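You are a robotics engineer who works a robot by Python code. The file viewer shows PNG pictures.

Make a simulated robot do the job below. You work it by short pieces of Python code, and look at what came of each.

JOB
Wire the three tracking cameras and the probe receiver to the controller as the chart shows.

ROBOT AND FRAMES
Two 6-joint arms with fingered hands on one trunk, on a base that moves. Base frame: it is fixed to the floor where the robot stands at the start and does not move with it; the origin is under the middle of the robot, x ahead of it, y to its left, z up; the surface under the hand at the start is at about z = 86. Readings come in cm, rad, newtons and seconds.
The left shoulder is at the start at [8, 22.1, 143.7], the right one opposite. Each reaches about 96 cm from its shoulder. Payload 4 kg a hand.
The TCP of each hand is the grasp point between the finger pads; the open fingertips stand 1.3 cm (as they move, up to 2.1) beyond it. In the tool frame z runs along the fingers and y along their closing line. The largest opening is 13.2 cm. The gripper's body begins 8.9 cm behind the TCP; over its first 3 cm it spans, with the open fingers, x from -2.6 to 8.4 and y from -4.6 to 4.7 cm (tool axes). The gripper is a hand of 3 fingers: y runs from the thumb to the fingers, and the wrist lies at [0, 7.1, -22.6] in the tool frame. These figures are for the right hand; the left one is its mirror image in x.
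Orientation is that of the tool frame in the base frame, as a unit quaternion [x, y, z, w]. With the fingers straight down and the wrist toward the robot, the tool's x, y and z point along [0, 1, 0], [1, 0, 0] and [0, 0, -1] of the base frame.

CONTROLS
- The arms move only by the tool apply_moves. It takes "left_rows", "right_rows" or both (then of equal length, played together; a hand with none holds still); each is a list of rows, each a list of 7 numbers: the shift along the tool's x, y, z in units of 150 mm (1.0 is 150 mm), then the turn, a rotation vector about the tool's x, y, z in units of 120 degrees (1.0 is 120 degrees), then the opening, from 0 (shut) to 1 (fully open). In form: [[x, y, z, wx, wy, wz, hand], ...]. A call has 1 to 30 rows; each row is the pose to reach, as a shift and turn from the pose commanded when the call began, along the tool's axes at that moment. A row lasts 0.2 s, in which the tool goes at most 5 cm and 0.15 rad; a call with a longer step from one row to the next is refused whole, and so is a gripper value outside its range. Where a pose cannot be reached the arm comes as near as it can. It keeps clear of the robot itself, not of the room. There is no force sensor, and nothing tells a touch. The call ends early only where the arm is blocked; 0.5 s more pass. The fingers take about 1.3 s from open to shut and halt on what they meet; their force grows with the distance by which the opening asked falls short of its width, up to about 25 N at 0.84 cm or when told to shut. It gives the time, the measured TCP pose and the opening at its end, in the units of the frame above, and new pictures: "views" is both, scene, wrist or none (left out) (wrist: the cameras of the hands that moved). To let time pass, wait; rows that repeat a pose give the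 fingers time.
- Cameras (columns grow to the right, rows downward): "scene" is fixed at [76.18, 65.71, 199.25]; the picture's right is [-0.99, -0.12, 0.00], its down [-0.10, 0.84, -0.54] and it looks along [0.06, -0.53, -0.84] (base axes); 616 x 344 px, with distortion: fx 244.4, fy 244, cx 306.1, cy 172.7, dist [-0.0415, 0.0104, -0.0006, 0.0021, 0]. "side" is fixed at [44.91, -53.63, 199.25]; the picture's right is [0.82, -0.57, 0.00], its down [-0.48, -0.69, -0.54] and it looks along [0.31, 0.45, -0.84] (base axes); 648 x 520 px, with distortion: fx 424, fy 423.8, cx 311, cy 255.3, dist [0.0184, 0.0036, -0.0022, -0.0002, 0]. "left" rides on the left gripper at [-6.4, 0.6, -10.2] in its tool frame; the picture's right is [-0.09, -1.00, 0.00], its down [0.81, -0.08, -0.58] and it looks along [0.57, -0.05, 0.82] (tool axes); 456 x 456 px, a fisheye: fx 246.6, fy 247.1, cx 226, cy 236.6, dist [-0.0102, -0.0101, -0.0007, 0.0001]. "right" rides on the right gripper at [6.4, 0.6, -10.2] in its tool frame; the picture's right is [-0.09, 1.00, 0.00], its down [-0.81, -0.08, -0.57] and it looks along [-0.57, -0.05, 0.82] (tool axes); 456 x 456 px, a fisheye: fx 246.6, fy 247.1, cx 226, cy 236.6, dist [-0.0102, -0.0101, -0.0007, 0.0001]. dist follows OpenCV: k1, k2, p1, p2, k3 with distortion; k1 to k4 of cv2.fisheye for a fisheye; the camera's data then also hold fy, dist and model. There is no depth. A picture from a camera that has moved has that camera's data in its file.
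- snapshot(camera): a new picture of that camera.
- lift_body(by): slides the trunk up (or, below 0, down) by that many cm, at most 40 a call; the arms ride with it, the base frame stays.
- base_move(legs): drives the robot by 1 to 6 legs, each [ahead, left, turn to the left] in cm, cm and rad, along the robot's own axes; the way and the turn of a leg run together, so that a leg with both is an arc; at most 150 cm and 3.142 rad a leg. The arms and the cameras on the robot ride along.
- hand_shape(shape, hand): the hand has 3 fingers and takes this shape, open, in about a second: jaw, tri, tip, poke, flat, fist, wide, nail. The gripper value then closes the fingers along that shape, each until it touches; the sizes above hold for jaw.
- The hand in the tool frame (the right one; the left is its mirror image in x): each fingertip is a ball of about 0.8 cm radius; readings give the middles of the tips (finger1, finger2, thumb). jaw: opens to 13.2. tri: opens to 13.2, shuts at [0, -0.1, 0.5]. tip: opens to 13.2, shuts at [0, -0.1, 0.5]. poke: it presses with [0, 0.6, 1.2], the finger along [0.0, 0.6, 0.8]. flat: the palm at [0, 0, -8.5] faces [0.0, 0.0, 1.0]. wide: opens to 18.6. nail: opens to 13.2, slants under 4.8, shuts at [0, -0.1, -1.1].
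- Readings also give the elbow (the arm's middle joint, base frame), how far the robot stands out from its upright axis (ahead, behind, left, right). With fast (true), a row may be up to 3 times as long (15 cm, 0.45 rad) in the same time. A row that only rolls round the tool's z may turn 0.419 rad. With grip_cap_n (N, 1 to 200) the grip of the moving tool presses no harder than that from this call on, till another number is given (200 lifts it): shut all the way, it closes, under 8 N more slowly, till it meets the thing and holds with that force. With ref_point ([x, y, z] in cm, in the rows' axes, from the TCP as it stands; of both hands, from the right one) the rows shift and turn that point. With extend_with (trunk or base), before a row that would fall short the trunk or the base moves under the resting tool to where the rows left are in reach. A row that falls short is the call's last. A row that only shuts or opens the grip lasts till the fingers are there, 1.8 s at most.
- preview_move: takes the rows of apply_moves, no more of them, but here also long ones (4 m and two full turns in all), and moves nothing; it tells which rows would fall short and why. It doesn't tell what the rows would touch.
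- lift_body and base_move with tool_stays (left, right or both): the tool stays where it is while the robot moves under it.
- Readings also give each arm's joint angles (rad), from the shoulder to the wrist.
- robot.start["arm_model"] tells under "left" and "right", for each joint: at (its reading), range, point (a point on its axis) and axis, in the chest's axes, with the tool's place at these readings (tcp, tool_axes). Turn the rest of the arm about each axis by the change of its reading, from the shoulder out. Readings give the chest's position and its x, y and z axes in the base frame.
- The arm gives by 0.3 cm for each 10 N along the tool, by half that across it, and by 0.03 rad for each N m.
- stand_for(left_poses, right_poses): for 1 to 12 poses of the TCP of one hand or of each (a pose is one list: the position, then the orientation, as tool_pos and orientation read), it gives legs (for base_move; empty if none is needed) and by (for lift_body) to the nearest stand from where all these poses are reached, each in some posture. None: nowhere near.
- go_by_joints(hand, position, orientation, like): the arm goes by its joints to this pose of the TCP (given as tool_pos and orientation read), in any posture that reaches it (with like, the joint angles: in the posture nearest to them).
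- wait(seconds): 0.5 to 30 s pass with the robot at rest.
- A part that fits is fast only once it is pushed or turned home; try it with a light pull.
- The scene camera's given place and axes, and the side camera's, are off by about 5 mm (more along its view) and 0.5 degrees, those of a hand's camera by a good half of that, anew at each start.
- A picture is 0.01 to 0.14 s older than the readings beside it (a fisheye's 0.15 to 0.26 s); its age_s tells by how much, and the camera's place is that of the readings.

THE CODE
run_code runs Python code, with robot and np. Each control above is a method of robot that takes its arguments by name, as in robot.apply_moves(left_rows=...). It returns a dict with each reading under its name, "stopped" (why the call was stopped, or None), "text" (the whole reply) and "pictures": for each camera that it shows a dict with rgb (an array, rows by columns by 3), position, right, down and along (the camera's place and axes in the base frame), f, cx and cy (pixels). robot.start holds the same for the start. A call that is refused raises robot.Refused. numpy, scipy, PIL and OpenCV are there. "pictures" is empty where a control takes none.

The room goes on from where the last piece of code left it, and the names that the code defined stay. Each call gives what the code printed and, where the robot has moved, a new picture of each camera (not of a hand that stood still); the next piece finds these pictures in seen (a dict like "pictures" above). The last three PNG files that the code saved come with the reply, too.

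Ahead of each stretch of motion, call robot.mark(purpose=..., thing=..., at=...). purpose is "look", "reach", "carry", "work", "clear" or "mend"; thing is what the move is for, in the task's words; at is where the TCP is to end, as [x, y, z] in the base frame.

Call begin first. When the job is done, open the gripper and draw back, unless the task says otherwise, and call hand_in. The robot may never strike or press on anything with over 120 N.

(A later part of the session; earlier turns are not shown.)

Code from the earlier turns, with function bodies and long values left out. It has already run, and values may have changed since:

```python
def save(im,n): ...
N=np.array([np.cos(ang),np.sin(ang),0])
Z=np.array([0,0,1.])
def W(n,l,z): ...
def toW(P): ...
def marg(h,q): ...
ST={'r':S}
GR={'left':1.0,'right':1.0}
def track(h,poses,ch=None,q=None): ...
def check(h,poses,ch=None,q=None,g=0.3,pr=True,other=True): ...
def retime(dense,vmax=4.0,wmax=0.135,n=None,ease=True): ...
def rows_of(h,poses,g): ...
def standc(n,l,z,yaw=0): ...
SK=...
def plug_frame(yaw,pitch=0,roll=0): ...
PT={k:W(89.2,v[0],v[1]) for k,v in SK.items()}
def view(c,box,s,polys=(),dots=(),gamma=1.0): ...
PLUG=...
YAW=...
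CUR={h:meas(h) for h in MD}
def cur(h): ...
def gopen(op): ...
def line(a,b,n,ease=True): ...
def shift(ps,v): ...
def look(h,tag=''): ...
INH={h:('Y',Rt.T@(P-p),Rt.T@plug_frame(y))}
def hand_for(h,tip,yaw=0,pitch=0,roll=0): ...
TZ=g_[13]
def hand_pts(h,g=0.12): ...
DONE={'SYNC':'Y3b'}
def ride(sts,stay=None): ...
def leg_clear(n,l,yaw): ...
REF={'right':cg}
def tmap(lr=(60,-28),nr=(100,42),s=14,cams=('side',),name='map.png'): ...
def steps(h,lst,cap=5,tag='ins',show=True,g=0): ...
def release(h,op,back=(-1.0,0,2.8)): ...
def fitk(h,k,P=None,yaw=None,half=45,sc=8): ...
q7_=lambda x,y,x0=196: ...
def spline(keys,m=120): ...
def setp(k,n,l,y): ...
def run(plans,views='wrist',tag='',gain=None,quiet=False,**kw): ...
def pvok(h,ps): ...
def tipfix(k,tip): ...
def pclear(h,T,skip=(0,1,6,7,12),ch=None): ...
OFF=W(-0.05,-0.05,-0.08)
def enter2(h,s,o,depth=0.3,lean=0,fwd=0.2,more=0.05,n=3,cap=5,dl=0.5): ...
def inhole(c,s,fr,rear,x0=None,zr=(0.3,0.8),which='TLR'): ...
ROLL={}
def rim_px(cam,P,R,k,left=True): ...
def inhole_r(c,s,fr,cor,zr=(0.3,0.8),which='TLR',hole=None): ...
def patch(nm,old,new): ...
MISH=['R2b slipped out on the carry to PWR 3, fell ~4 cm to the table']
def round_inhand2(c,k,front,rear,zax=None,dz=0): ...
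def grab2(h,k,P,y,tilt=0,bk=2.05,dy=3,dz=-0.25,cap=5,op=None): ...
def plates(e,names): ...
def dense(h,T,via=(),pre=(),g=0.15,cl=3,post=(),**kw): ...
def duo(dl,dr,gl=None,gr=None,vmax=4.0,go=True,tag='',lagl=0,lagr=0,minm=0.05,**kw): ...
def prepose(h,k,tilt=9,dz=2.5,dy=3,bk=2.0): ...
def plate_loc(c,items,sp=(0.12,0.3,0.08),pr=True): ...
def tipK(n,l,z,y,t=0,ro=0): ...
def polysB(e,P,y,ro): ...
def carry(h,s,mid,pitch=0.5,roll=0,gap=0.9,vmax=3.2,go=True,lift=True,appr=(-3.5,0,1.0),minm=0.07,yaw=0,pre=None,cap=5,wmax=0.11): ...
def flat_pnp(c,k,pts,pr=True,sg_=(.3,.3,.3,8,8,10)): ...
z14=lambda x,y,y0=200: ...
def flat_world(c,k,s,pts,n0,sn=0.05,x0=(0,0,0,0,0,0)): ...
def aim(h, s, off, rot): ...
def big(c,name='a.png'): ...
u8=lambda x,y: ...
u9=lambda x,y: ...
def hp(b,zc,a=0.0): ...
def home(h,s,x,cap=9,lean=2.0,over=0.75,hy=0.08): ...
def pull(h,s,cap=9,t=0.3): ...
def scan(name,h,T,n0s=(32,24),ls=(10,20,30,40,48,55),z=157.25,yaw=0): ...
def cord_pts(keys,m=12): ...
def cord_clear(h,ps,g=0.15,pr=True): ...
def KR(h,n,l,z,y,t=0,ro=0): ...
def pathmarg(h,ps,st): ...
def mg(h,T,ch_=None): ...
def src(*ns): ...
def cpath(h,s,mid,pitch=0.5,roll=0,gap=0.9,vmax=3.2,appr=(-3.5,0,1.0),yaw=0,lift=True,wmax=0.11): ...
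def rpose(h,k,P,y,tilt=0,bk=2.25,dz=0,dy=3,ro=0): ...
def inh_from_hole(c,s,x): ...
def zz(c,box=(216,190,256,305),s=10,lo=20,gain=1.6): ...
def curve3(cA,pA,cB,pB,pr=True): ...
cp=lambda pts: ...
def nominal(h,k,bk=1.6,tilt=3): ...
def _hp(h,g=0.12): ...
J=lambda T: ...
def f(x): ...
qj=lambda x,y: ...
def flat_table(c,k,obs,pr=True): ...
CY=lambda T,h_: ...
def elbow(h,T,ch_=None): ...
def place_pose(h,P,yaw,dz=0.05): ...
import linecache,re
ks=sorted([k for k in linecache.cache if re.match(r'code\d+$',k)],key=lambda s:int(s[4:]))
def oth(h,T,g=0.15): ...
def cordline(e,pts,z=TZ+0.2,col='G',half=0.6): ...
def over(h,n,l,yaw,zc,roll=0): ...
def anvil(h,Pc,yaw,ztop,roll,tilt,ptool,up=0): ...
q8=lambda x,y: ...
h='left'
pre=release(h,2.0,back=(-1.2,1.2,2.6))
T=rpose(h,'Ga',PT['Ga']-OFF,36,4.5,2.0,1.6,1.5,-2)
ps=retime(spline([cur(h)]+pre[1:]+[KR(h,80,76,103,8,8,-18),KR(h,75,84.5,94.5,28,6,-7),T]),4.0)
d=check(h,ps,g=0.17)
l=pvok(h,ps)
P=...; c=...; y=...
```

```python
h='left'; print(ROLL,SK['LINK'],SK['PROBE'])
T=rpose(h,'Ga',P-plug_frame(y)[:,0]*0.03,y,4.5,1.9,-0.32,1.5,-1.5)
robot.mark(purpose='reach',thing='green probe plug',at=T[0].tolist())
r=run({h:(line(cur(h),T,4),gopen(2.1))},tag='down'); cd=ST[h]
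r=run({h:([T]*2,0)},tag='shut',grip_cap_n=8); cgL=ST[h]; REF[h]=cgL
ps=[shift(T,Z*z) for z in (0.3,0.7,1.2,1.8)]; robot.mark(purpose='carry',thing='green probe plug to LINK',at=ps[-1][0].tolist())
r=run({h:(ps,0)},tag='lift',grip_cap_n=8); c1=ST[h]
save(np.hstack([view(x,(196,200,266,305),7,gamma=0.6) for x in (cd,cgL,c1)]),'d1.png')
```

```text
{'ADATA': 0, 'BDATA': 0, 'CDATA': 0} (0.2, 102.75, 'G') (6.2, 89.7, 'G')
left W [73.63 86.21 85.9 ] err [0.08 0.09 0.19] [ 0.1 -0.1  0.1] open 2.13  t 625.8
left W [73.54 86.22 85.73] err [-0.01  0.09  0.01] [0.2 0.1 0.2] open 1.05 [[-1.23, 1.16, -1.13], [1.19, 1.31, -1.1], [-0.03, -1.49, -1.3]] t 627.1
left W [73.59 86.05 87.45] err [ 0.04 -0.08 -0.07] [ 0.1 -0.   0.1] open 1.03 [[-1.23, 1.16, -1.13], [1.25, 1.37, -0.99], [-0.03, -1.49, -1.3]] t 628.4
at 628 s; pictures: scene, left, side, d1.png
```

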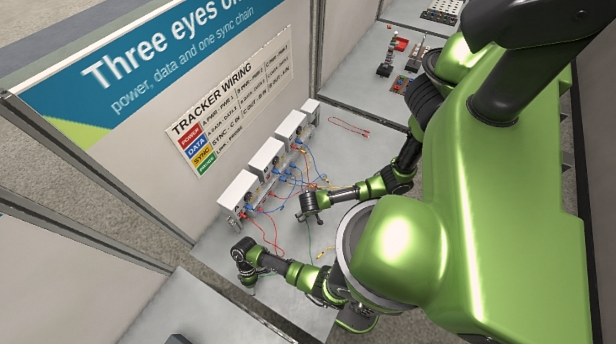

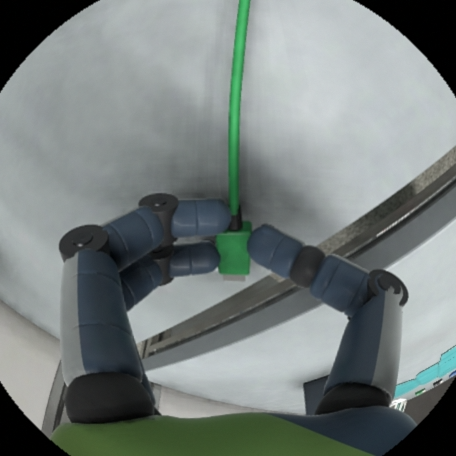

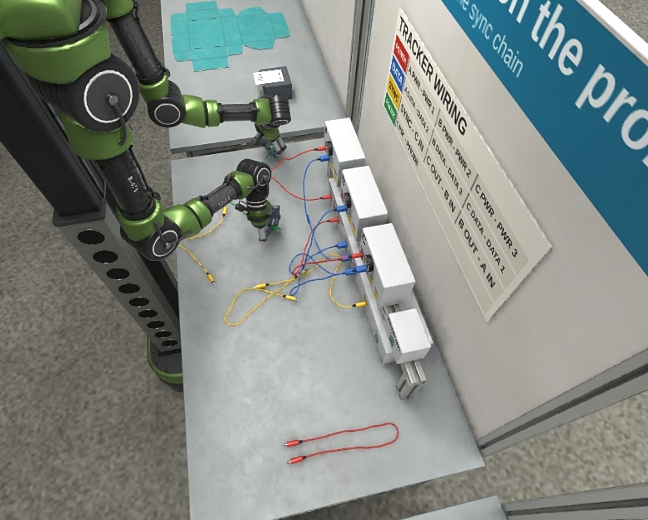

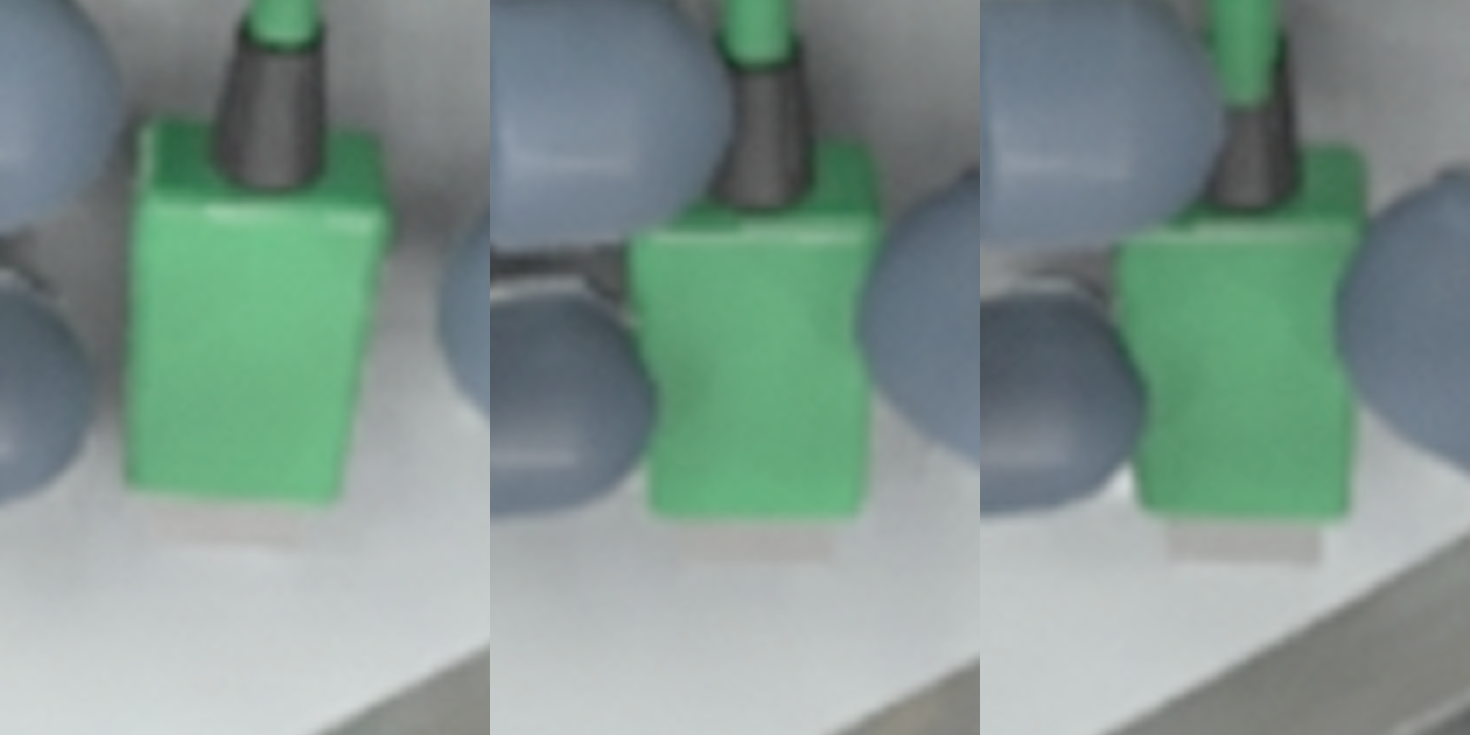

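```python
INH['left']=flat_table(cgL,'G',np.array([q7_(*p) for p in ((632,230),(877,226),(862,520),(652,520),(680,563),(830,565))]))
print(INH['right'][1].round(2),INH['right'][2][:,0].round(3))
dl=spline([cur('left'),KR('left',71,83,93,30,10,-10),KR('left',67,74,102,14,20,-14),KR('left',66,66,107,5,26,-15)])
dr=spline([cur('right'),KR('right',66.5,47,93,-25,16,17),KR('right',65,39,101,-18,25,16),KR('right',65,33,107,-12,30,15)])
a,b=duo(dl,dr,vmax=3.4,go=False)
cord_clear('right',b,g=0.1)
print([round(float(marg('left',q)),2) for q in track('left',a)]); print([round(float(marg('right',q)),2) for q in track('right',b)])
print(robot.preview_move(left_rows=rows_of('left',a,0),right_rows=rows_of('right',b,0))['text'][:200])
for l0 in (5,9,13,17,21):
    c_=standc(32,l0,157.25); 
    print(l0,'PROBE',[round(float(mg('right',hand_for('right',PT['PROBE']+dn*N,0,p_,0),c_)),2) for dn,p_ in((-3,3),(0,2),(0.7,4))],'LINK',[round(float(mg('left',hand_for('left',PT['LINK']+dn*N,0,p_,0),c_)),2) for dn,p_ in((-3,1),(0,0),(0.7,1))])
```

```text
res [-0.1 -0.1  0.1  0.4 -0.1 -0.  -0.2 -0.1 -0.3 -0.   0.7 -0.3  0. ] dz 0.01 mid [ 0.78 -0.06 -0.77] dir [ 0.99  -0.114  0.077]
[-0.42 -0.06 -0.66] [-0.99  -0.068  0.127]
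left {'n': 11, 'marg': np.float64(0.14), 'at': 10, 'jstep': np.float64(0.17), 'clear': (2.2, 8, 6), 'cat': 0, 'other': None, 'qend': [-0.69, -0.44, 2.29, -0.61, -1.87, -0.76]}
right {'n': 11, 'marg': np.float64(0.19), 'at': 10, 'jstep': np.float64(0.1), 'clear': (3.1, 8, 12), 'cat': 0, 'other': None, 'qend': [-0.3, -0.64, 2.37, -0.62, -1.59, -0.87]}
between 13.1
NOT RUN
[[73.0, 86.0, 88.0], [71.0, 83.0, 92.0], [69.0, 79.0, 97.0], [67.0, 74.0, 101.0], [67.0, 69.0, 104.0], [67.0, 66.0, 106.0]]
[[68.0, 50.0, 89.0], [67.0, 47.0, 92.0], [66.0, 43.0, 96.0], [66.0, 39.0, 100.0], [65.0, 35.0, 104.0], [66.0, 33.0, 106.0]]
{'B1': (12.6, 4, 6), 'B2': (7.7, 4, 15), 'B3': (9.5, 0, 7), 'R2': (11.0, 1, 6)} of 11
[0.27, 0.31, 0.35, 0.37, 0.36, 0.34, 0.3, 0.24, 0.19, 0.15, 0.14]
[0.22, 0.21, 0.2, 0.2, 0.2, 0.22, 0.24, 0.29, 0.26, 0.21, 0.19]
every row is in reach
left fingertips at the last pose, as now bent (base frame): [[84.8, 35.0, 106.6], [86.9, 34.3, 107.6], [86.5, 37.2, 106.6]]
right fingertips at the last pose, as now bent (base f
5 PROBE [0.39, 0.36, 0.34] LINK [0.04, 0.09, 0.11]
9 PROBE [0.4, 0.45, 0.47] LINK [0.04, 0.1, 0.12]
13 PROBE [0.43, 0.46, 0.49] LINK [0.06, 0.13, 0.15]
17 PROBE [0.46, 0.49, 0.52] LINK [0.11, 0.19, 0.15]
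21 PROBE [0.51, 0.53, 0.56] LINK [0.08, -9.0, -9.0]
at 628 s; pictures: scene, side
```

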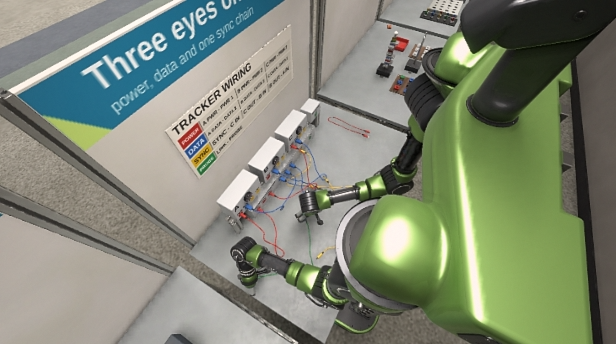

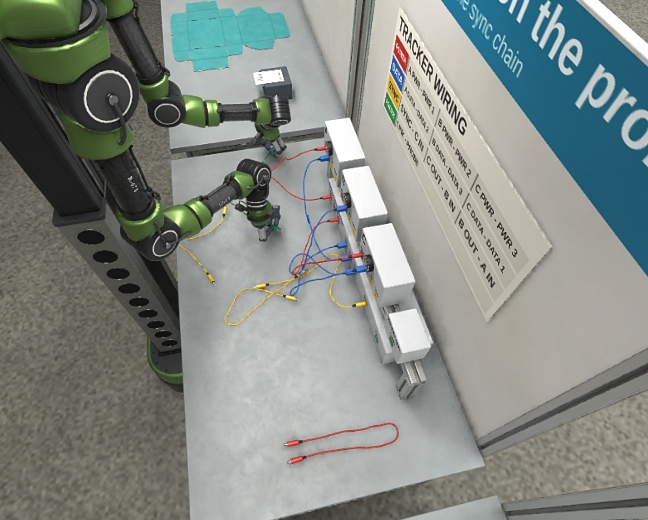

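```python
robot.mark(purpose='carry',thing='green probe lead to PROBE and LINK',at=a[-1][0].tolist())
r=duo(dl,dr,vmax=3.4,tag='liftG',grip_cap_n=8)
save(np.hstack([view(ST[h_],(196,200,266,305),7,gamma=0.6) for h_ in('left','right')]),'d1.png')
for n0 in(32,28,24):
  for l0 in (8,11,14):
    c_=standc(n0,l0,157.25)
    print(n0,l0,'PROBE',[round(float(mg('right',hand_for('right',PT['PROBE']+dn*N,0,p_,0),c_)),2) for dn,p_ in((-3,3),(0,2),(0.7,4))],'LINK',[round(float(mg('left',hand_for('left',PT['LINK']+dn*N,0,p_,0),c_)),2) for dn,p_ in((-3,1),(0,0),(0.7,1))])
```

```text
left {'n': 11, 'marg': np.float64(0.14), 'at': 10, 'jstep': np.float64(0.17), 'clear': (2.2, 8, 6), 'cat': 0, 'other': None, 'qend': [-0.69, -0.44, 2.29, -0.61, -1.87, -0.76]}
right {'n': 11, 'marg': np.float64(0.19), 'at': 10, 'jstep': np.float64(0.1), 'clear': (3.1, 8, 12), 'cat': 0, 'other': None, 'qend': [-0.3, -0.64, 2.37, -0.62, -1.59, -0.87]}
between 13.1
left W [ 66.33  65.56 105.86] err [-0.17 -0.23 -0.19] [ 0.2 -0.1  0. ] open 0.0 [[-1.19, 0.35, -1.09], [1.25, 0.31, -1.13], [-0.04, -0.56, -1.37]] t 631.8
right W [ 65.55  33.01 106.01] err [-0.04 -0.12 -0.07] [-0.1  0.1  0.1] open 0.74 [[1.18, 1.11, -1.01], [-1.21, 1.17, -1.06], [-0.03, -1.12, -1.27]] t 631.8
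32 8 PROBE [0.4, 0.45, 0.45] LINK [0.04, 0.09, 0.11]
32 11 PROBE [0.41, 0.45, 0.48] LINK [0.05, 0.11, 0.13]
32 14 PROBE [0.43, 0.47, 0.5] LINK [0.07, 0.14, 0.16]
28 8 PROBE [0.43, 0.21, 0.2] LINK [0.12, 0.18, 0.21]
28 11 PROBE [0.48, 0.33, 0.32] LINK [0.14, 0.22, 0.24]
28 14 PROBE [0.5, 0.42, 0.41] LINK [0.17, 0.08, 0.03]
24 8 PROBE [0.15, -9.0, -9.0] LINK [0.21, 0.16, 0.12]
24 11 PROBE [0.28, -0.09, -0.14] LINK [0.25, -9.0, -9.0]
24 14 PROBE [0.38, 0.12, 0.1] LINK [-0.02, -9.0, -9.0]
at 632 s; pictures: scene, right, left, side, d1.png
```

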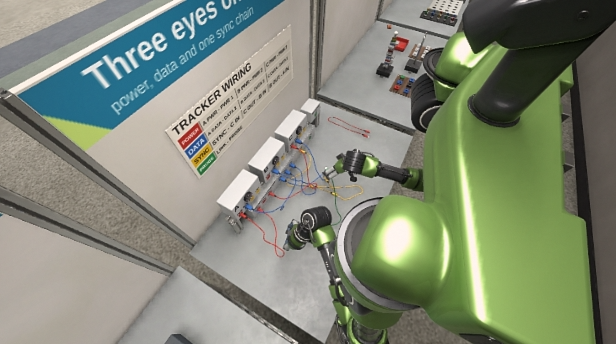

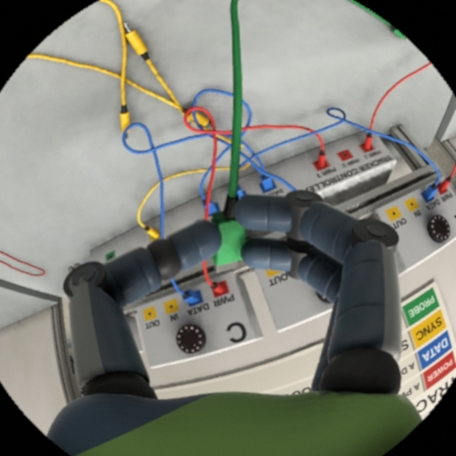

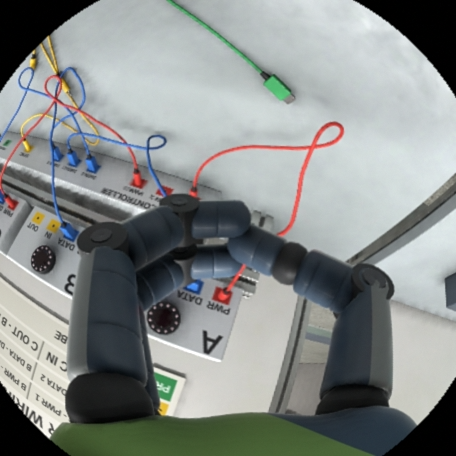

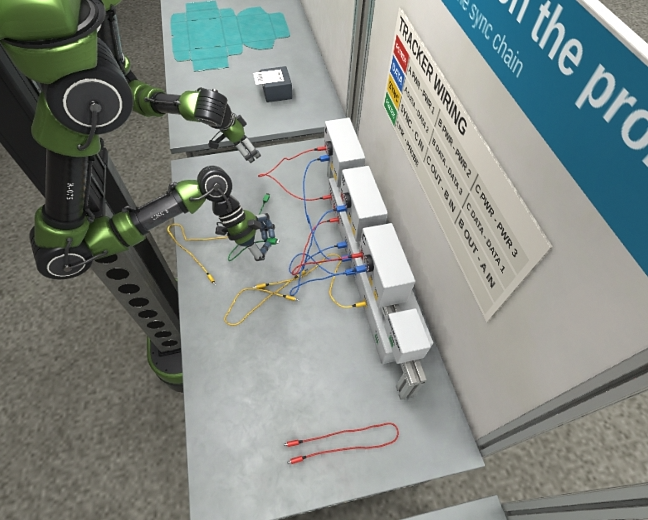

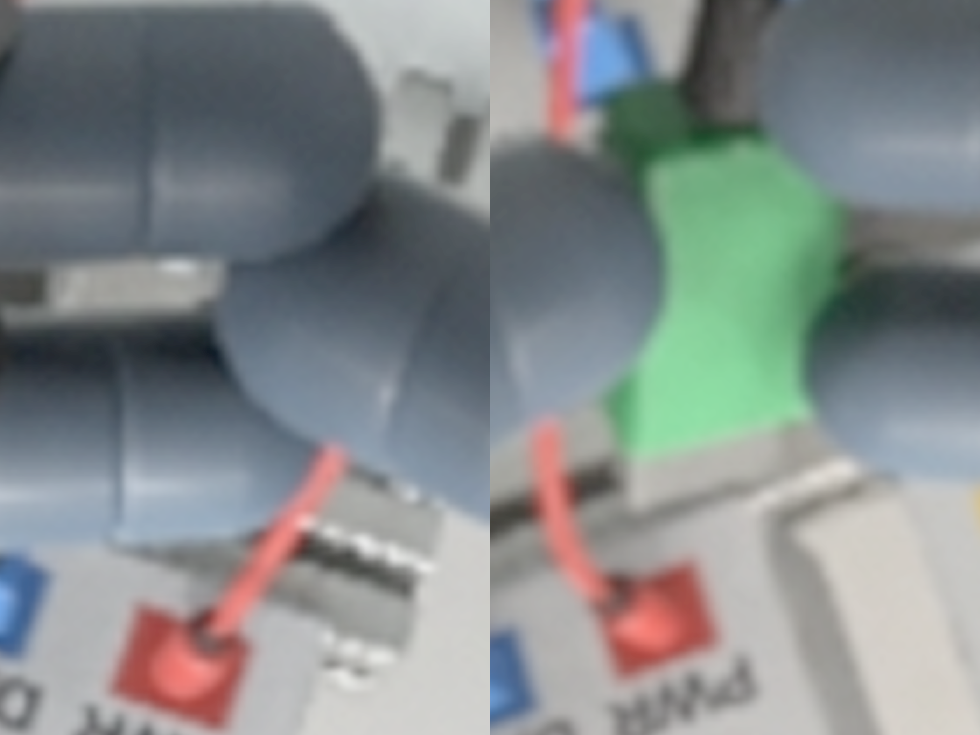

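```python
MISH.append('green Ga slipped out of the left hand while lifting and fell (up to ~15 cm) on the table')
tmap((80,8),(92,36),13,('scene',),name='map.png'); tmap((80,8),(92,36),13,('side',),name='map2.png')
```

```text
at 635 s; pictures: map.png, map2.png
```

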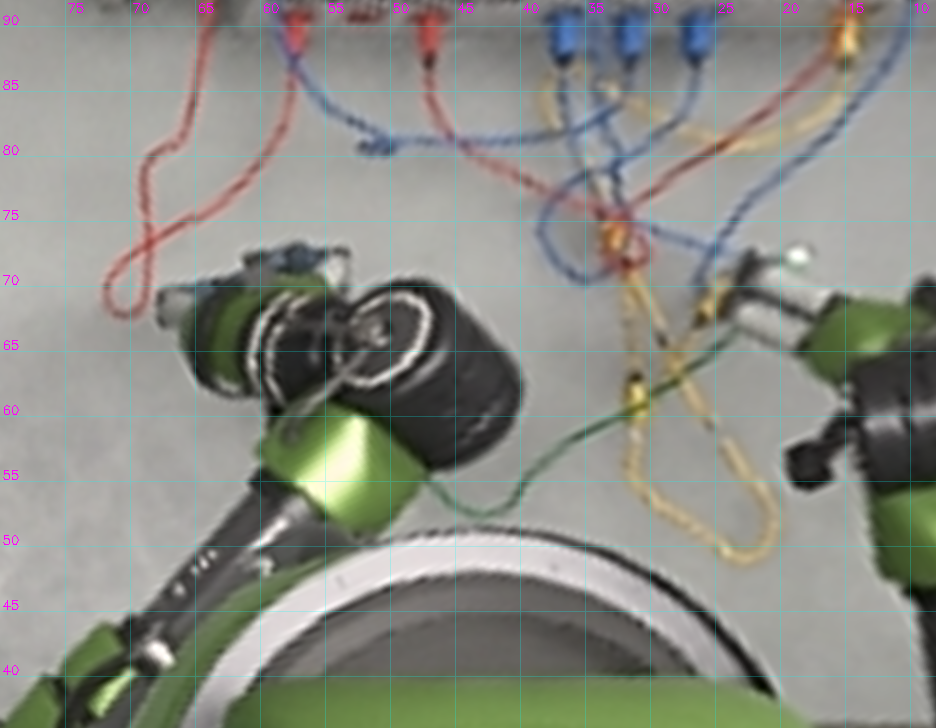

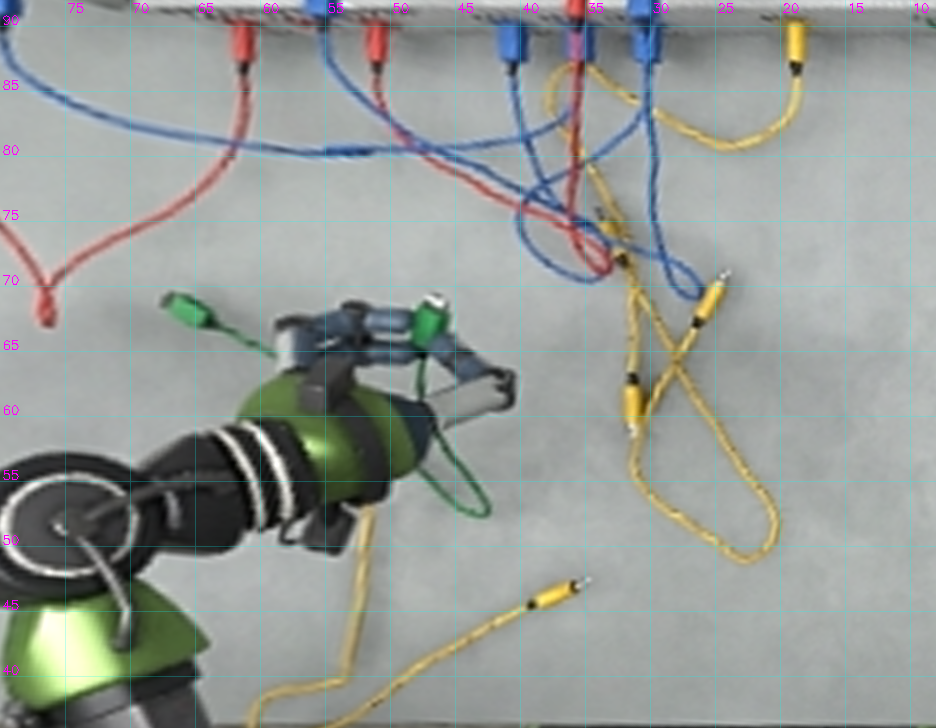

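```python
h='right'; T0=cur(h); T1=KR(h,66,43.5,TZ+1.35,-18,8,18)
ps=retime(spline([T0,KR(h,65.5,38.5,99,-15,22,16),KR(h,66,42.5,91,-18,11,18),T1]),3.0); d=check(h,ps,g=0.08); cord_clear(h,ps,g=0.08); l=pvok(h,ps)
if d and d['marg']>0.05 and d['other']>1.5 and 'every row' in l:
    robot.mark(purpose='mend',thing='green probe lead: set it down for later',at=T1[0].tolist())
    r=run({h:(ps,0)},tag='layGb',grip_cap_n=8); c0=ST[h]
    r=run({h:([T1],gopen(2.4))},views='none'); CUR[h]=T1
    T2=KR(h,63,24,101,-18,22,18)
    ps=retime(spline([T1,shift(T1,W(-0.4,-0.9,2.6)),KR(h,64,35,96,-18,16,18),T2]),4.0); d=check(h,ps,g=0.18)
    robot.mark(purpose='clear',thing='green probe plug',at=T2[0].tolist())
    r=run({h:(ps,None)},tag='park')
    tmap((80,8),(92,30),13,('scene',),name='map.png'); tmap((80,8),(92,30),13,('side',),name='map2.png')
```

```text
right {'n': 10, 'marg': np.float64(0.22), 'at': 0, 'jstep': np.float64(0.1), 'clear': (0.1, 8, 12), 'cat': 9, 'other': np.float64(9.9), 'qend': [-0.48, -0.29, 1.66, -0.35, -1.58, -0.67]}
{'B1': (9.1, 8, 15), 'B2': (4.5, 5, 15), 'B3': (11.5, 9, 7), 'R2': (9.3, 7, 6)} of 10
preview: every row is in reach
right W [66.26 43.96 86.49] err [0.01 0.19 0.04] [ 0.1 -0.  -0.1] open 0.74 [[1.18, 1.11, -1.01], [-1.21, 1.17, -1.06], [-0.03, -1.12, -1.27]] t 640.0
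right W [66.37 43.77 86.51] err [ 0.12 -0.    0.06] [ 0.1 -0.1 -0.3] open 2.1  t 641.5
right {'n': 9, 'marg': np.float64(0.35), 'at': 8, 'jstep': np.float64(0.19), 'clear': (1.0, 8, 12), 'cat': 0, 'other': np.float64(10.0), 'qend': [0.35, -0.6, 2.22, -0.41, -1.31, -1.37]}
!! ["right hand out of reach, approached as far as the arm can: row 8 (row 8: the arm would meet the robot's body; short by 0.4 cm and 0.0 rad)"]
right W [63.59 25.61 99.55] err [ 0.1   1.44 -0.48] [0.1 0.8 0.3] open 2.41  t 643.7
at 645 s; pictures: scene, right, side, map.png, map2.png
```

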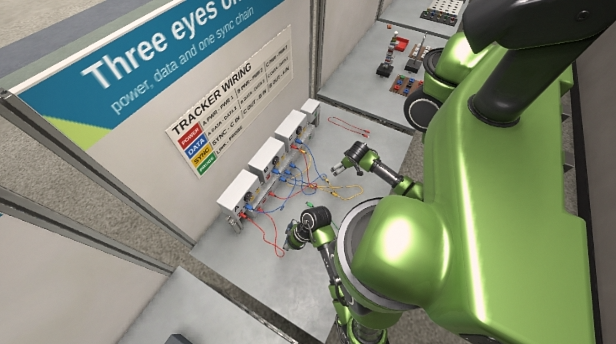

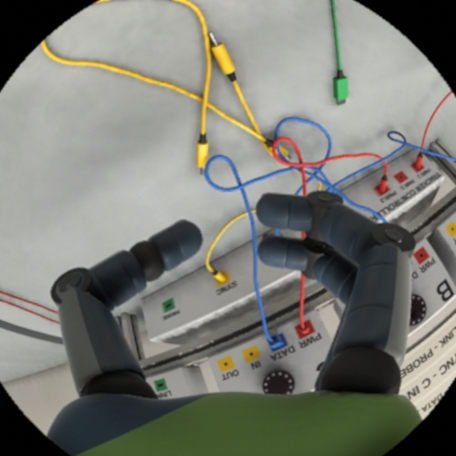

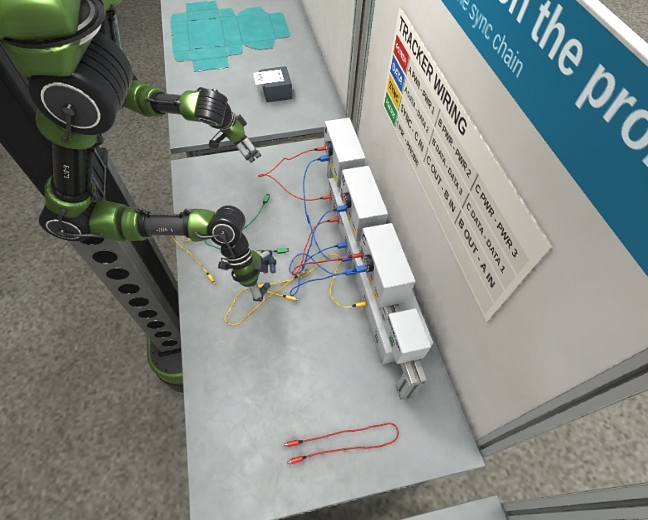

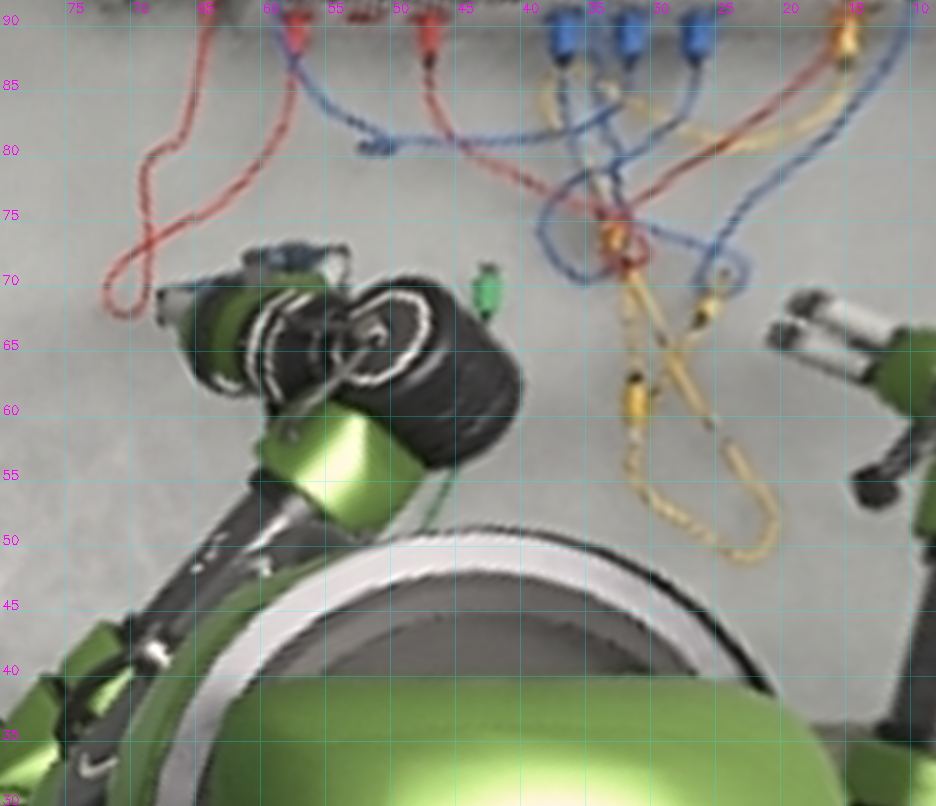

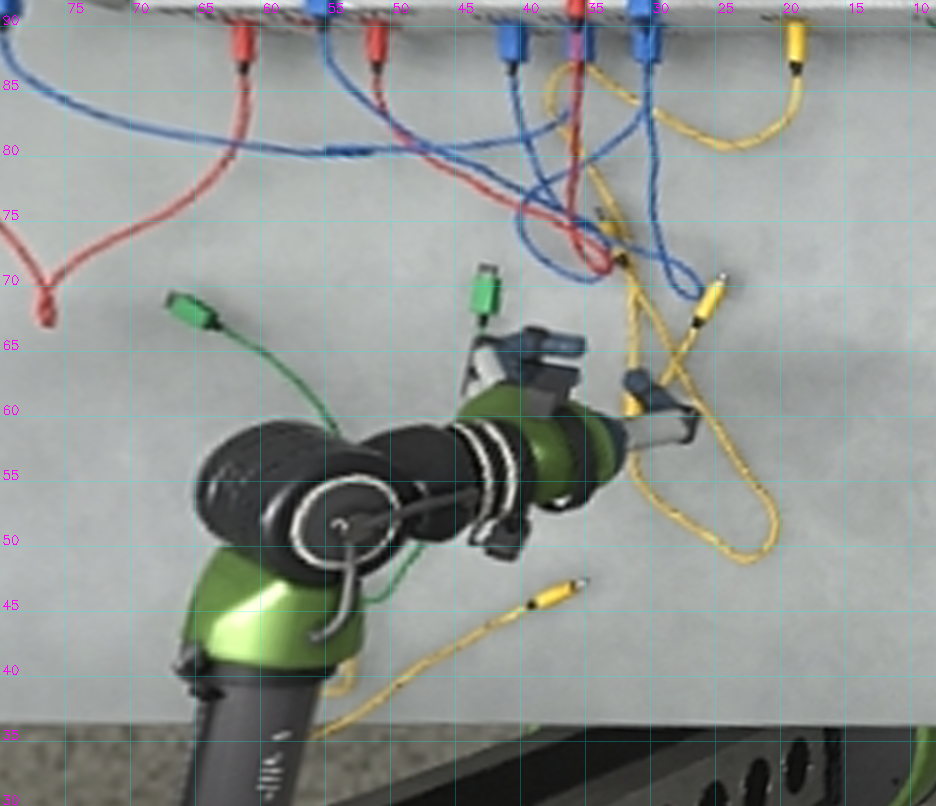

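```python
setp('Gb',69.3,42.6,-5); setp('Ga',68.3,65.3,62); MISH.append('right arm stopped 1.5 cm short while parking')
def dense_hand(h,g):
    P,r=hand_pts(h,g); out=[];rr=[];ix=[]
    for b in(0,6,12):
        for j in range(5):
            for t in np.linspace(0,1,5)[:-1]: out.append(P[b+j]*(1-t)+P[b+j+1]*t); rr.append(r[b+j]*(1-t)+(r[b+j+1] if j<4 else r[b+j])*t); ix.append(b+j+t)
        out.append(P[b+5]); rr.append(r[b+5]); ix.append(b+5)
    for j in range(18,len(P)): out.append(P[j]); rr.append(r[j]); ix.append(j)
    return np.array(out),np.array(rr),np.array(ix)
def obst(h,T,g=0.06,extra=(),skip=()):
    P,r,ix=dense_hand(h,g); Pw=toW(P@T[1].T+T[0]); res={}
    def box(lo,hi): return np.linalg.norm(np.maximum(0,np.maximum(np.array(lo)-Pw,Pw-np.array(hi))),axis=1)-r
    d=np.min([box([89.24,a,100.8],[98,b,z]) for a,b,z in((10.6,28.2,111.4),(31.6,49.2,111.4),(52.6,70.2,111.4),(-4.8,5.2,108))]+[box([89.24,-0.1,86],[102,62.3,94.4])],axis=0)
    tip=np.isin(np.floor(ix),(0,6,12)); res['tip']=d[tip].min(); res['face']=d[~tip].min()
    res['lens']=min((np.hypot(np.maximum(0,88.1-Pw[:,0]),np.maximum(0,np.hypot(Pw[:,1]-lc,Pw[:,2]-108.65)-2.1))-r).min() for lc in(19.4,40.4,61.4))
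    best=(9,'')
    for s in list(DONE)+list(extra):
        if s in skip: continue
        S=toW(PT[s]); k=SK[s][2]; dd=PLUG[k]
        if dd['round']: x=(np.hypot(np.maximum(0,86.45-Pw[:,0]),np.maximum(0,np.hypot(Pw[:,1]-S[1],Pw[:,2]-S[2])-0.565))-r).min()
        else: x=box([86.5,S[1]-dd['w']/2,S[2]-dd['t']/2],[89.2,S[1]+dd['w']/2,S[2]+dd['t']/2]).min()
        best=min(best,(x,s))
    return {**{k:round(float(v),2) for k,v in res.items()},best[1]:round(float(best[0]),2)}
def inh_nom(h,k,mid=0.45,z=-0.65,pit=-5,yaw=0):
    s=-1 if h=='right' else 1; T=KR(h,0,0,0,0,0,0); R=T[1].T@plug_frame(yaw,pit,0); return k,np.array([mid*s,-0.08,z]),R
sv=dict(INH); print({k:toW(PT[k]).round(2).tolist() for k in('CIN','COUT','BIN','BOUT','AIN','BPWR','P2')})
INH['left']=inh_nom('left','Y')
for s,ex in(('CIN',()),('COUT',('CIN',))):
  for ro in(-6,0,6):
    for dep,pit in((0.5,0),(0.95,0),(0.95,2)):
        T_=hand_for('left',PT[s]+dep*N,0,pit,ro); print(s,ro,dep,pit,obst('left',T_,0.06,ex),[round(float(mg('left',T_,standc(n0,l0,157.25))),2) for n0,l0 in((32,28),(32,20),(28,28),(28,20))])
INH.update(sv)
setp('Y3a',61.1,31.4,181); setp('Y1b',46.2,37.3,-72)
for k_ in('Y3a','Y1b'):
    T_=rpose('left',k_,PT[k_],YAW[k_],5,1.75,-0.3,0.5,0)
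    for n0 in(32,28,24): print(k_,n0,[(round(float(mg('left',T_,standc(n0,l0,157.25))),2),round(float(np.hypot(*(elbow('left',T_,standc(n0,l0,157.25))[:2]-[n0-16,l0]))),0) if mg('left',T_,standc(n0,l0,157.25))>-9 else None) for l0 in(12,20,28,36)])
```

```text
{'CIN': [89.22, 17.27, 102.87], 'COUT': [89.22, 13.07, 102.87], 'BIN': [89.25, 38.26, 102.87], 'BOUT': [89.24, 34.06, 102.87], 'AIN': [89.27, 59.24, 102.87], 'BPWR': [89.25, 46.65, 102.87], 'P2': [89.26, 53.4, 89.86]}
CIN -6 0.5 0 {'tip': 0.6, 'face': 0.62, 'lens': 0.45, 'CDATA': 0.19} [0.09, 0.06, 0.19, 0.14]
CIN -6 0.95 0 {'tip': 0.15, 'face': 0.17, 'lens': 0.15, 'CDATA': 0.19} [0.1, 0.07, 0.2, 0.15]
CIN -6 0.95 2 {'tip': 0.17, 'face': 0.22, 'lens': 0.28, 'CDATA': 0.09} [0.11, 0.09, 0.21, 0.16]
CIN 0 0.5 0 {'tip': 0.6, 'face': 0.62, 'lens': 0.54, 'CDATA': 0.54} [0.06, 0.03, 0.18, 0.11]
CIN 0 0.95 0 {'tip': 0.15, 'face': 0.17, 'lens': 0.24, 'CDATA': 0.54} [0.08, 0.04, 0.14, 0.12]
CIN 0 0.95 2 {'tip': 0.17, 'face': 0.21, 'lens': 0.37, 'CDATA': 0.45} [0.08, 0.05, 0.2, 0.13]
CIN 6 0.5 0 {'tip': 0.6, 'face': 0.62, 'lens': 0.69, 'CDATA': 0.83} [0.06, 0.01, -9.0, 0.1]
CIN 6 0.95 0 {'tip': 0.15, 'face': 0.17, 'lens': 0.24, 'CDATA': 0.83} [0.07, 0.02, -9.0, 0.11]
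CIN 6 0.95 2 {'tip': 0.16, 'face': 0.2, 'lens': 0.51, 'CDATA': 0.75} [0.07, 0.03, -0.19, 0.11]
COUT -6 0.5 0 {'tip': 0.61, 'face': 0.65, 'lens': 0.72, 'CIN': 0.41} [0.13, 0.07, 0.06, 0.15]
COUT -6 0.95 0 {'tip': 0.16, 'face': 0.2, 'lens': 0.27, 'CIN': 0.41} [0.15, 0.07, -0.0, 0.16]
COUT -6 0.95 2 {'tip': 0.18, 'face': 0.38, 'lens': 0.4, 'CIN': 0.3} [0.15, 0.09, 0.09, 0.17]
COUT 0 0.5 0 {'tip': 0.61, 'face': 0.71, 'lens': 0.66, 'CIN': 0.81} [0.13, 0.04, -9.0, 0.14]
COUT 0 0.95 0 {'tip': 0.16, 'face': 0.28, 'lens': 0.21, 'CIN': 0.81} [0.15, 0.05, -9.0, 0.15]
COUT 0 0.95 2 {'tip': 0.17, 'face': 0.45, 'lens': 0.34, 'CIN': 0.7} [0.15, 0.06, -9.0, 0.15]
COUT 6 0.5 0 {'tip': 0.61, 'face': 0.85, 'lens': 0.66, 'CIN': 1.17} [-9.0, 0.02, -9.0, 0.13]
COUT 6 0.95 0 {'tip': 0.16, 'face': 0.48, 'lens': 0.21, 'CIN': 1.17} [-9.0, 0.03, -9.0, 0.15]
COUT 6 0.95 2 {'tip': 0.17, 'face': 0.51, 'lens': 0.36, 'CIN': 1.09} [-0.2, 0.04, -9.0, 0.15]
Y3a 32 [(0.44, 26.0), (0.66, 28.0), (0.85, 31.0), (0.95, 33.0)]
Y3a 28 [(0.44, 29.0), (0.63, 30.0), (0.8, 32.0), (0.94, 33.0)]
Y3a 24 [(0.45, 32.0), (0.61, 32.0), (0.77, 33.0), (0.89, 34.0)]
Y1b 32 [(-0.2, 36.0), (-0.06, 55.0), (0.16, 48.0), (0.21, 42.0)]
Y1b 28 [(0.35, 11.0), (0.38, 45.0), (0.47, 45.0), (0.4, 40.0)]
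Y1b 24 [(0.31, 13.0), (0.44, 36.0), (0.59, 41.0), (0.59, 39.0)]
at 645 s; pictures: none, as the robot has not moved
```

```python
sv=dict(INH); INH['left']=inh_nom('left','Y')
def socks(h,s,ro): return [hand_for(h,PT[s]+dep*N,0,pit,ro) for dep,pit in((-3.5,3),(-0.6,0),(0.5,0),(0.95,0),(0.8,4))]
for s in('CIN','COUT'):
    Ts=socks('left',s,-3)
    for n0 in(30,28,26,24):
        print(s,n0,[round(float(min(mg('left',T_,standc(n0,l0,157.25)) for T_ in Ts)),2) for l0 in(8,12,16,20,24,28,32)])
for s in('BIN','BOUT','AIN'):
    Ts=socks('left',s,-3)
    for n0 in(30,28,26,24):
        print(s,n0,[round(float(min(mg('left',T_,standc(n0,l0,157.25)) for T_ in Ts)),2) for l0 in(32,36,40,44,48,52,55)])
INH.update(sv)
ride([(30,45,157.25),(28,33,157.25),(26,22,157.25)])
```

```text
CIN 30 [0.11, 0.08, 0.05, 0.04, 0.03, 0.05, 0.08]
CIN 28 [0.13, 0.1, 0.08, 0.07, 0.07, 0.09, -9.0]
CIN 26 [0.16, 0.13, 0.11, 0.11, 0.11, 0.04, -9.0]
CIN 24 [0.19, 0.16, 0.15, 0.14, 0.14, -9.0, -9.0]
COUT 30 [0.07, 0.05, 0.04, 0.03, 0.05, 0.08, -9.0]
COUT 28 [0.1, 0.08, 0.07, 0.07, 0.09, -9.0, -9.0]
COUT 26 [0.13, 0.11, 0.11, 0.11, 0.01, -9.0, -9.0]
COUT 24 [0.16, 0.15, 0.14, 0.13, -9.0, -9.0, -9.0]
BIN 30 [0.08, 0.06, 0.04, 0.03, 0.04, 0.07, -9.0]
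BIN 28 [0.11, 0.09, 0.07, 0.07, 0.08, -0.04, -9.0]
BIN 26 [0.14, 0.12, 0.11, 0.11, 0.13, -9.0, -9.0]
BIN 24 [0.17, 0.15, 0.14, 0.15, -9.0, -9.0, -9.0]
BOUT 30 [0.06, 0.04, 0.03, 0.04, 0.07, -9.0, -9.0]
BOUT 28 [0.08, 0.07, 0.07, 0.08, -0.07, -9.0, -9.0]
BOUT 26 [0.12, 0.11, 0.11, 0.11, -9.0, -9.0, -9.0]
BOUT 24 [0.15, 0.14, 0.15, -9.0, -9.0, -9.0, -9.0]
AIN 30 [0.31, 0.26, 0.21, 0.17, 0.13, 0.09, 0.07]
AIN 28 [0.33, 0.28, 0.23, 0.19, 0.15, 0.12, 0.1]
AIN 26 [0.34, 0.3, 0.26, 0.22, 0.18, 0.15, 0.13]
AIN 24 [0.37, 0.32, 0.28, 0.24, 0.2, 0.18, 0.16]
(30, 45, 157.25) L (np.float64(0.15), [64.7, 55.8, 105.6]) (19.2, 8, 6) R (np.float64(0.37), [61.8, 15.7, 99.2]) (12.6, 8, 12) between 22.1
(28, 33, 157.25) L (np.float64(0.15), [62.7, 43.8, 105.6]) (19.2, 8, 6) R (np.float64(0.37), [59.8, 3.7, 99.2]) (12.6, 8, 12) between 22.1
(26, 22, 157.25) L (np.float64(0.15), [60.7, 32.8, 105.6]) (19.2, 8, 6) R (np.float64(0.37), [57.8, -7.3, 99.2]) (12.6, 8, 12) between 22.1
at 645 s; pictures: none, as the robot has not moved
```

```python
sv=dict(INH); INH['left']=inh_nom('left','Y')
sts=[(24,14),(24,18),(25,16),(26,12),(26,18),(24,22)]
for s,ro in(('CIN',-3),('COUT',-3),('BIN',-3),('BOUT',-3),('AIN',-3),('BPWR',-24),('P2',0)):
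    Ts=socks('left',s,ro) if s!='P2' else [hand_for('left',PT[s]+dep*N,0,pit,ro) for dep,pit in((-3.5,6),(0.5,4),(0.85,7))]
    print(s,[round(float(min(mg('left',T_,standc(n0,l0,157.25)) for T_ in Ts)),2) for n0,l0 in sts])
INH.update(sv)
setp('Y2b',68.8,25.6,-31); setp('R3a',62,-14.1,177); setp('R3b',62.1,-17.8,183); setp('Y1a',55,51.5,-8)
for h_,k_ in(('left','Y3a'),('left','Y1b'),('left','Y1a'),('left','Y2b'),('left','R3a'),('right','R3a'),('right','R3b'),('left','Gb'),('left','Ga')):
    T_=rpose(h_,k_,PT[k_],YAW[k_],5,1.75,-0.3,0.5,0)
    print(h_,k_,[(round(float(mg(h_,T_,standc(n0,l0,157.25))),2),int(np.hypot(*(elbow(h_,T_,standc(n0,l0,157.25))[:2]-[n0-16,l0]))) if mg(h_,T_,standc(n0,l0,157.25))>-9 else None) for n0,l0 in sts])
```

```text
CIN [0.15, 0.14, 0.13, 0.13, 0.11, 0.15]
COUT [0.14, 0.15, 0.12, 0.11, 0.11, -0.09]
BIN [0.33, 0.29, 0.3, 0.33, 0.27, 0.25]
BOUT [0.29, 0.25, 0.26, 0.29, 0.22, 0.21]
AIN [0.6, 0.54, 0.56, 0.61, 0.52, 0.49]
BPWR [0.42, 0.39, 0.39, 0.41, 0.36, 0.36]
P2 [0.33, 0.38, 0.43, 0.44, 0.5, 0.4]
left Y3a [(0.49, 31), (0.57, 31), (0.53, 30), (0.45, 30), (0.58, 30), (0.65, 32)]
left Y1b [(-0.01, 17), (0.42, 31), (0.38, 25), (0.38, 9), (0.38, 34), (0.47, 38)]
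left Y1a [(0.76, 22), (0.73, 22), (0.72, 21), (0.74, 21), (0.68, 21), (0.71, 24)]
left Y2b [(0.72, 33), (0.66, 34), (0.68, 33), (0.74, 32), (0.64, 33), (0.62, 34)]
left R3a [(-9.0, None), (-9.0, None), (-9.0, None), (0.18, 37), (-9.0, None), (-9.0, None)]
right R3a [(0.32, 34), (0.27, 36), (0.28, 34), (0.34, 31), (0.25, 34), (0.22, 38)]
right R3b [(0.23, 36), (0.19, 38), (0.19, 36), (0.23, 33), (0.17, 37), (0.16, 41)]
left Gb [(0.72, 33), (0.65, 33), (0.69, 33), (0.76, 32), (0.64, 32), (0.58, 34)]
left Ga [(0.43, 49), (0.36, 46), (0.38, 46), (0.45, 48), (0.35, 44), (0.3, 44)]
at 645 s; pictures: none, as the robot has not moved
```

```python
c=look('right')
save(view(c,(180,10,360,215),6,gamma=0.9),'a.png')
ride([(28,36,157.25),(24,18,157.25)])
print(leg_clear(24,18,0),leg_clear(28,36,0))
```

```text
(28, 36, 157.25) L (np.float64(0.15), [62.7, 46.8, 105.6]) (19.2, 8, 6) R (np.float64(0.37), [59.8, 6.7, 99.2]) (12.6, 8, 12) between 22.1
(24, 18, 157.25) L (np.float64(0.15), [58.7, 28.8, 105.6]) (19.2, 8, 6) R (np.float64(0.37), [55.8, -11.3, 99.2]) (12.6, 8, 12) between 22.1
11.0 21.0
at 647 s; pictures: a.png
```

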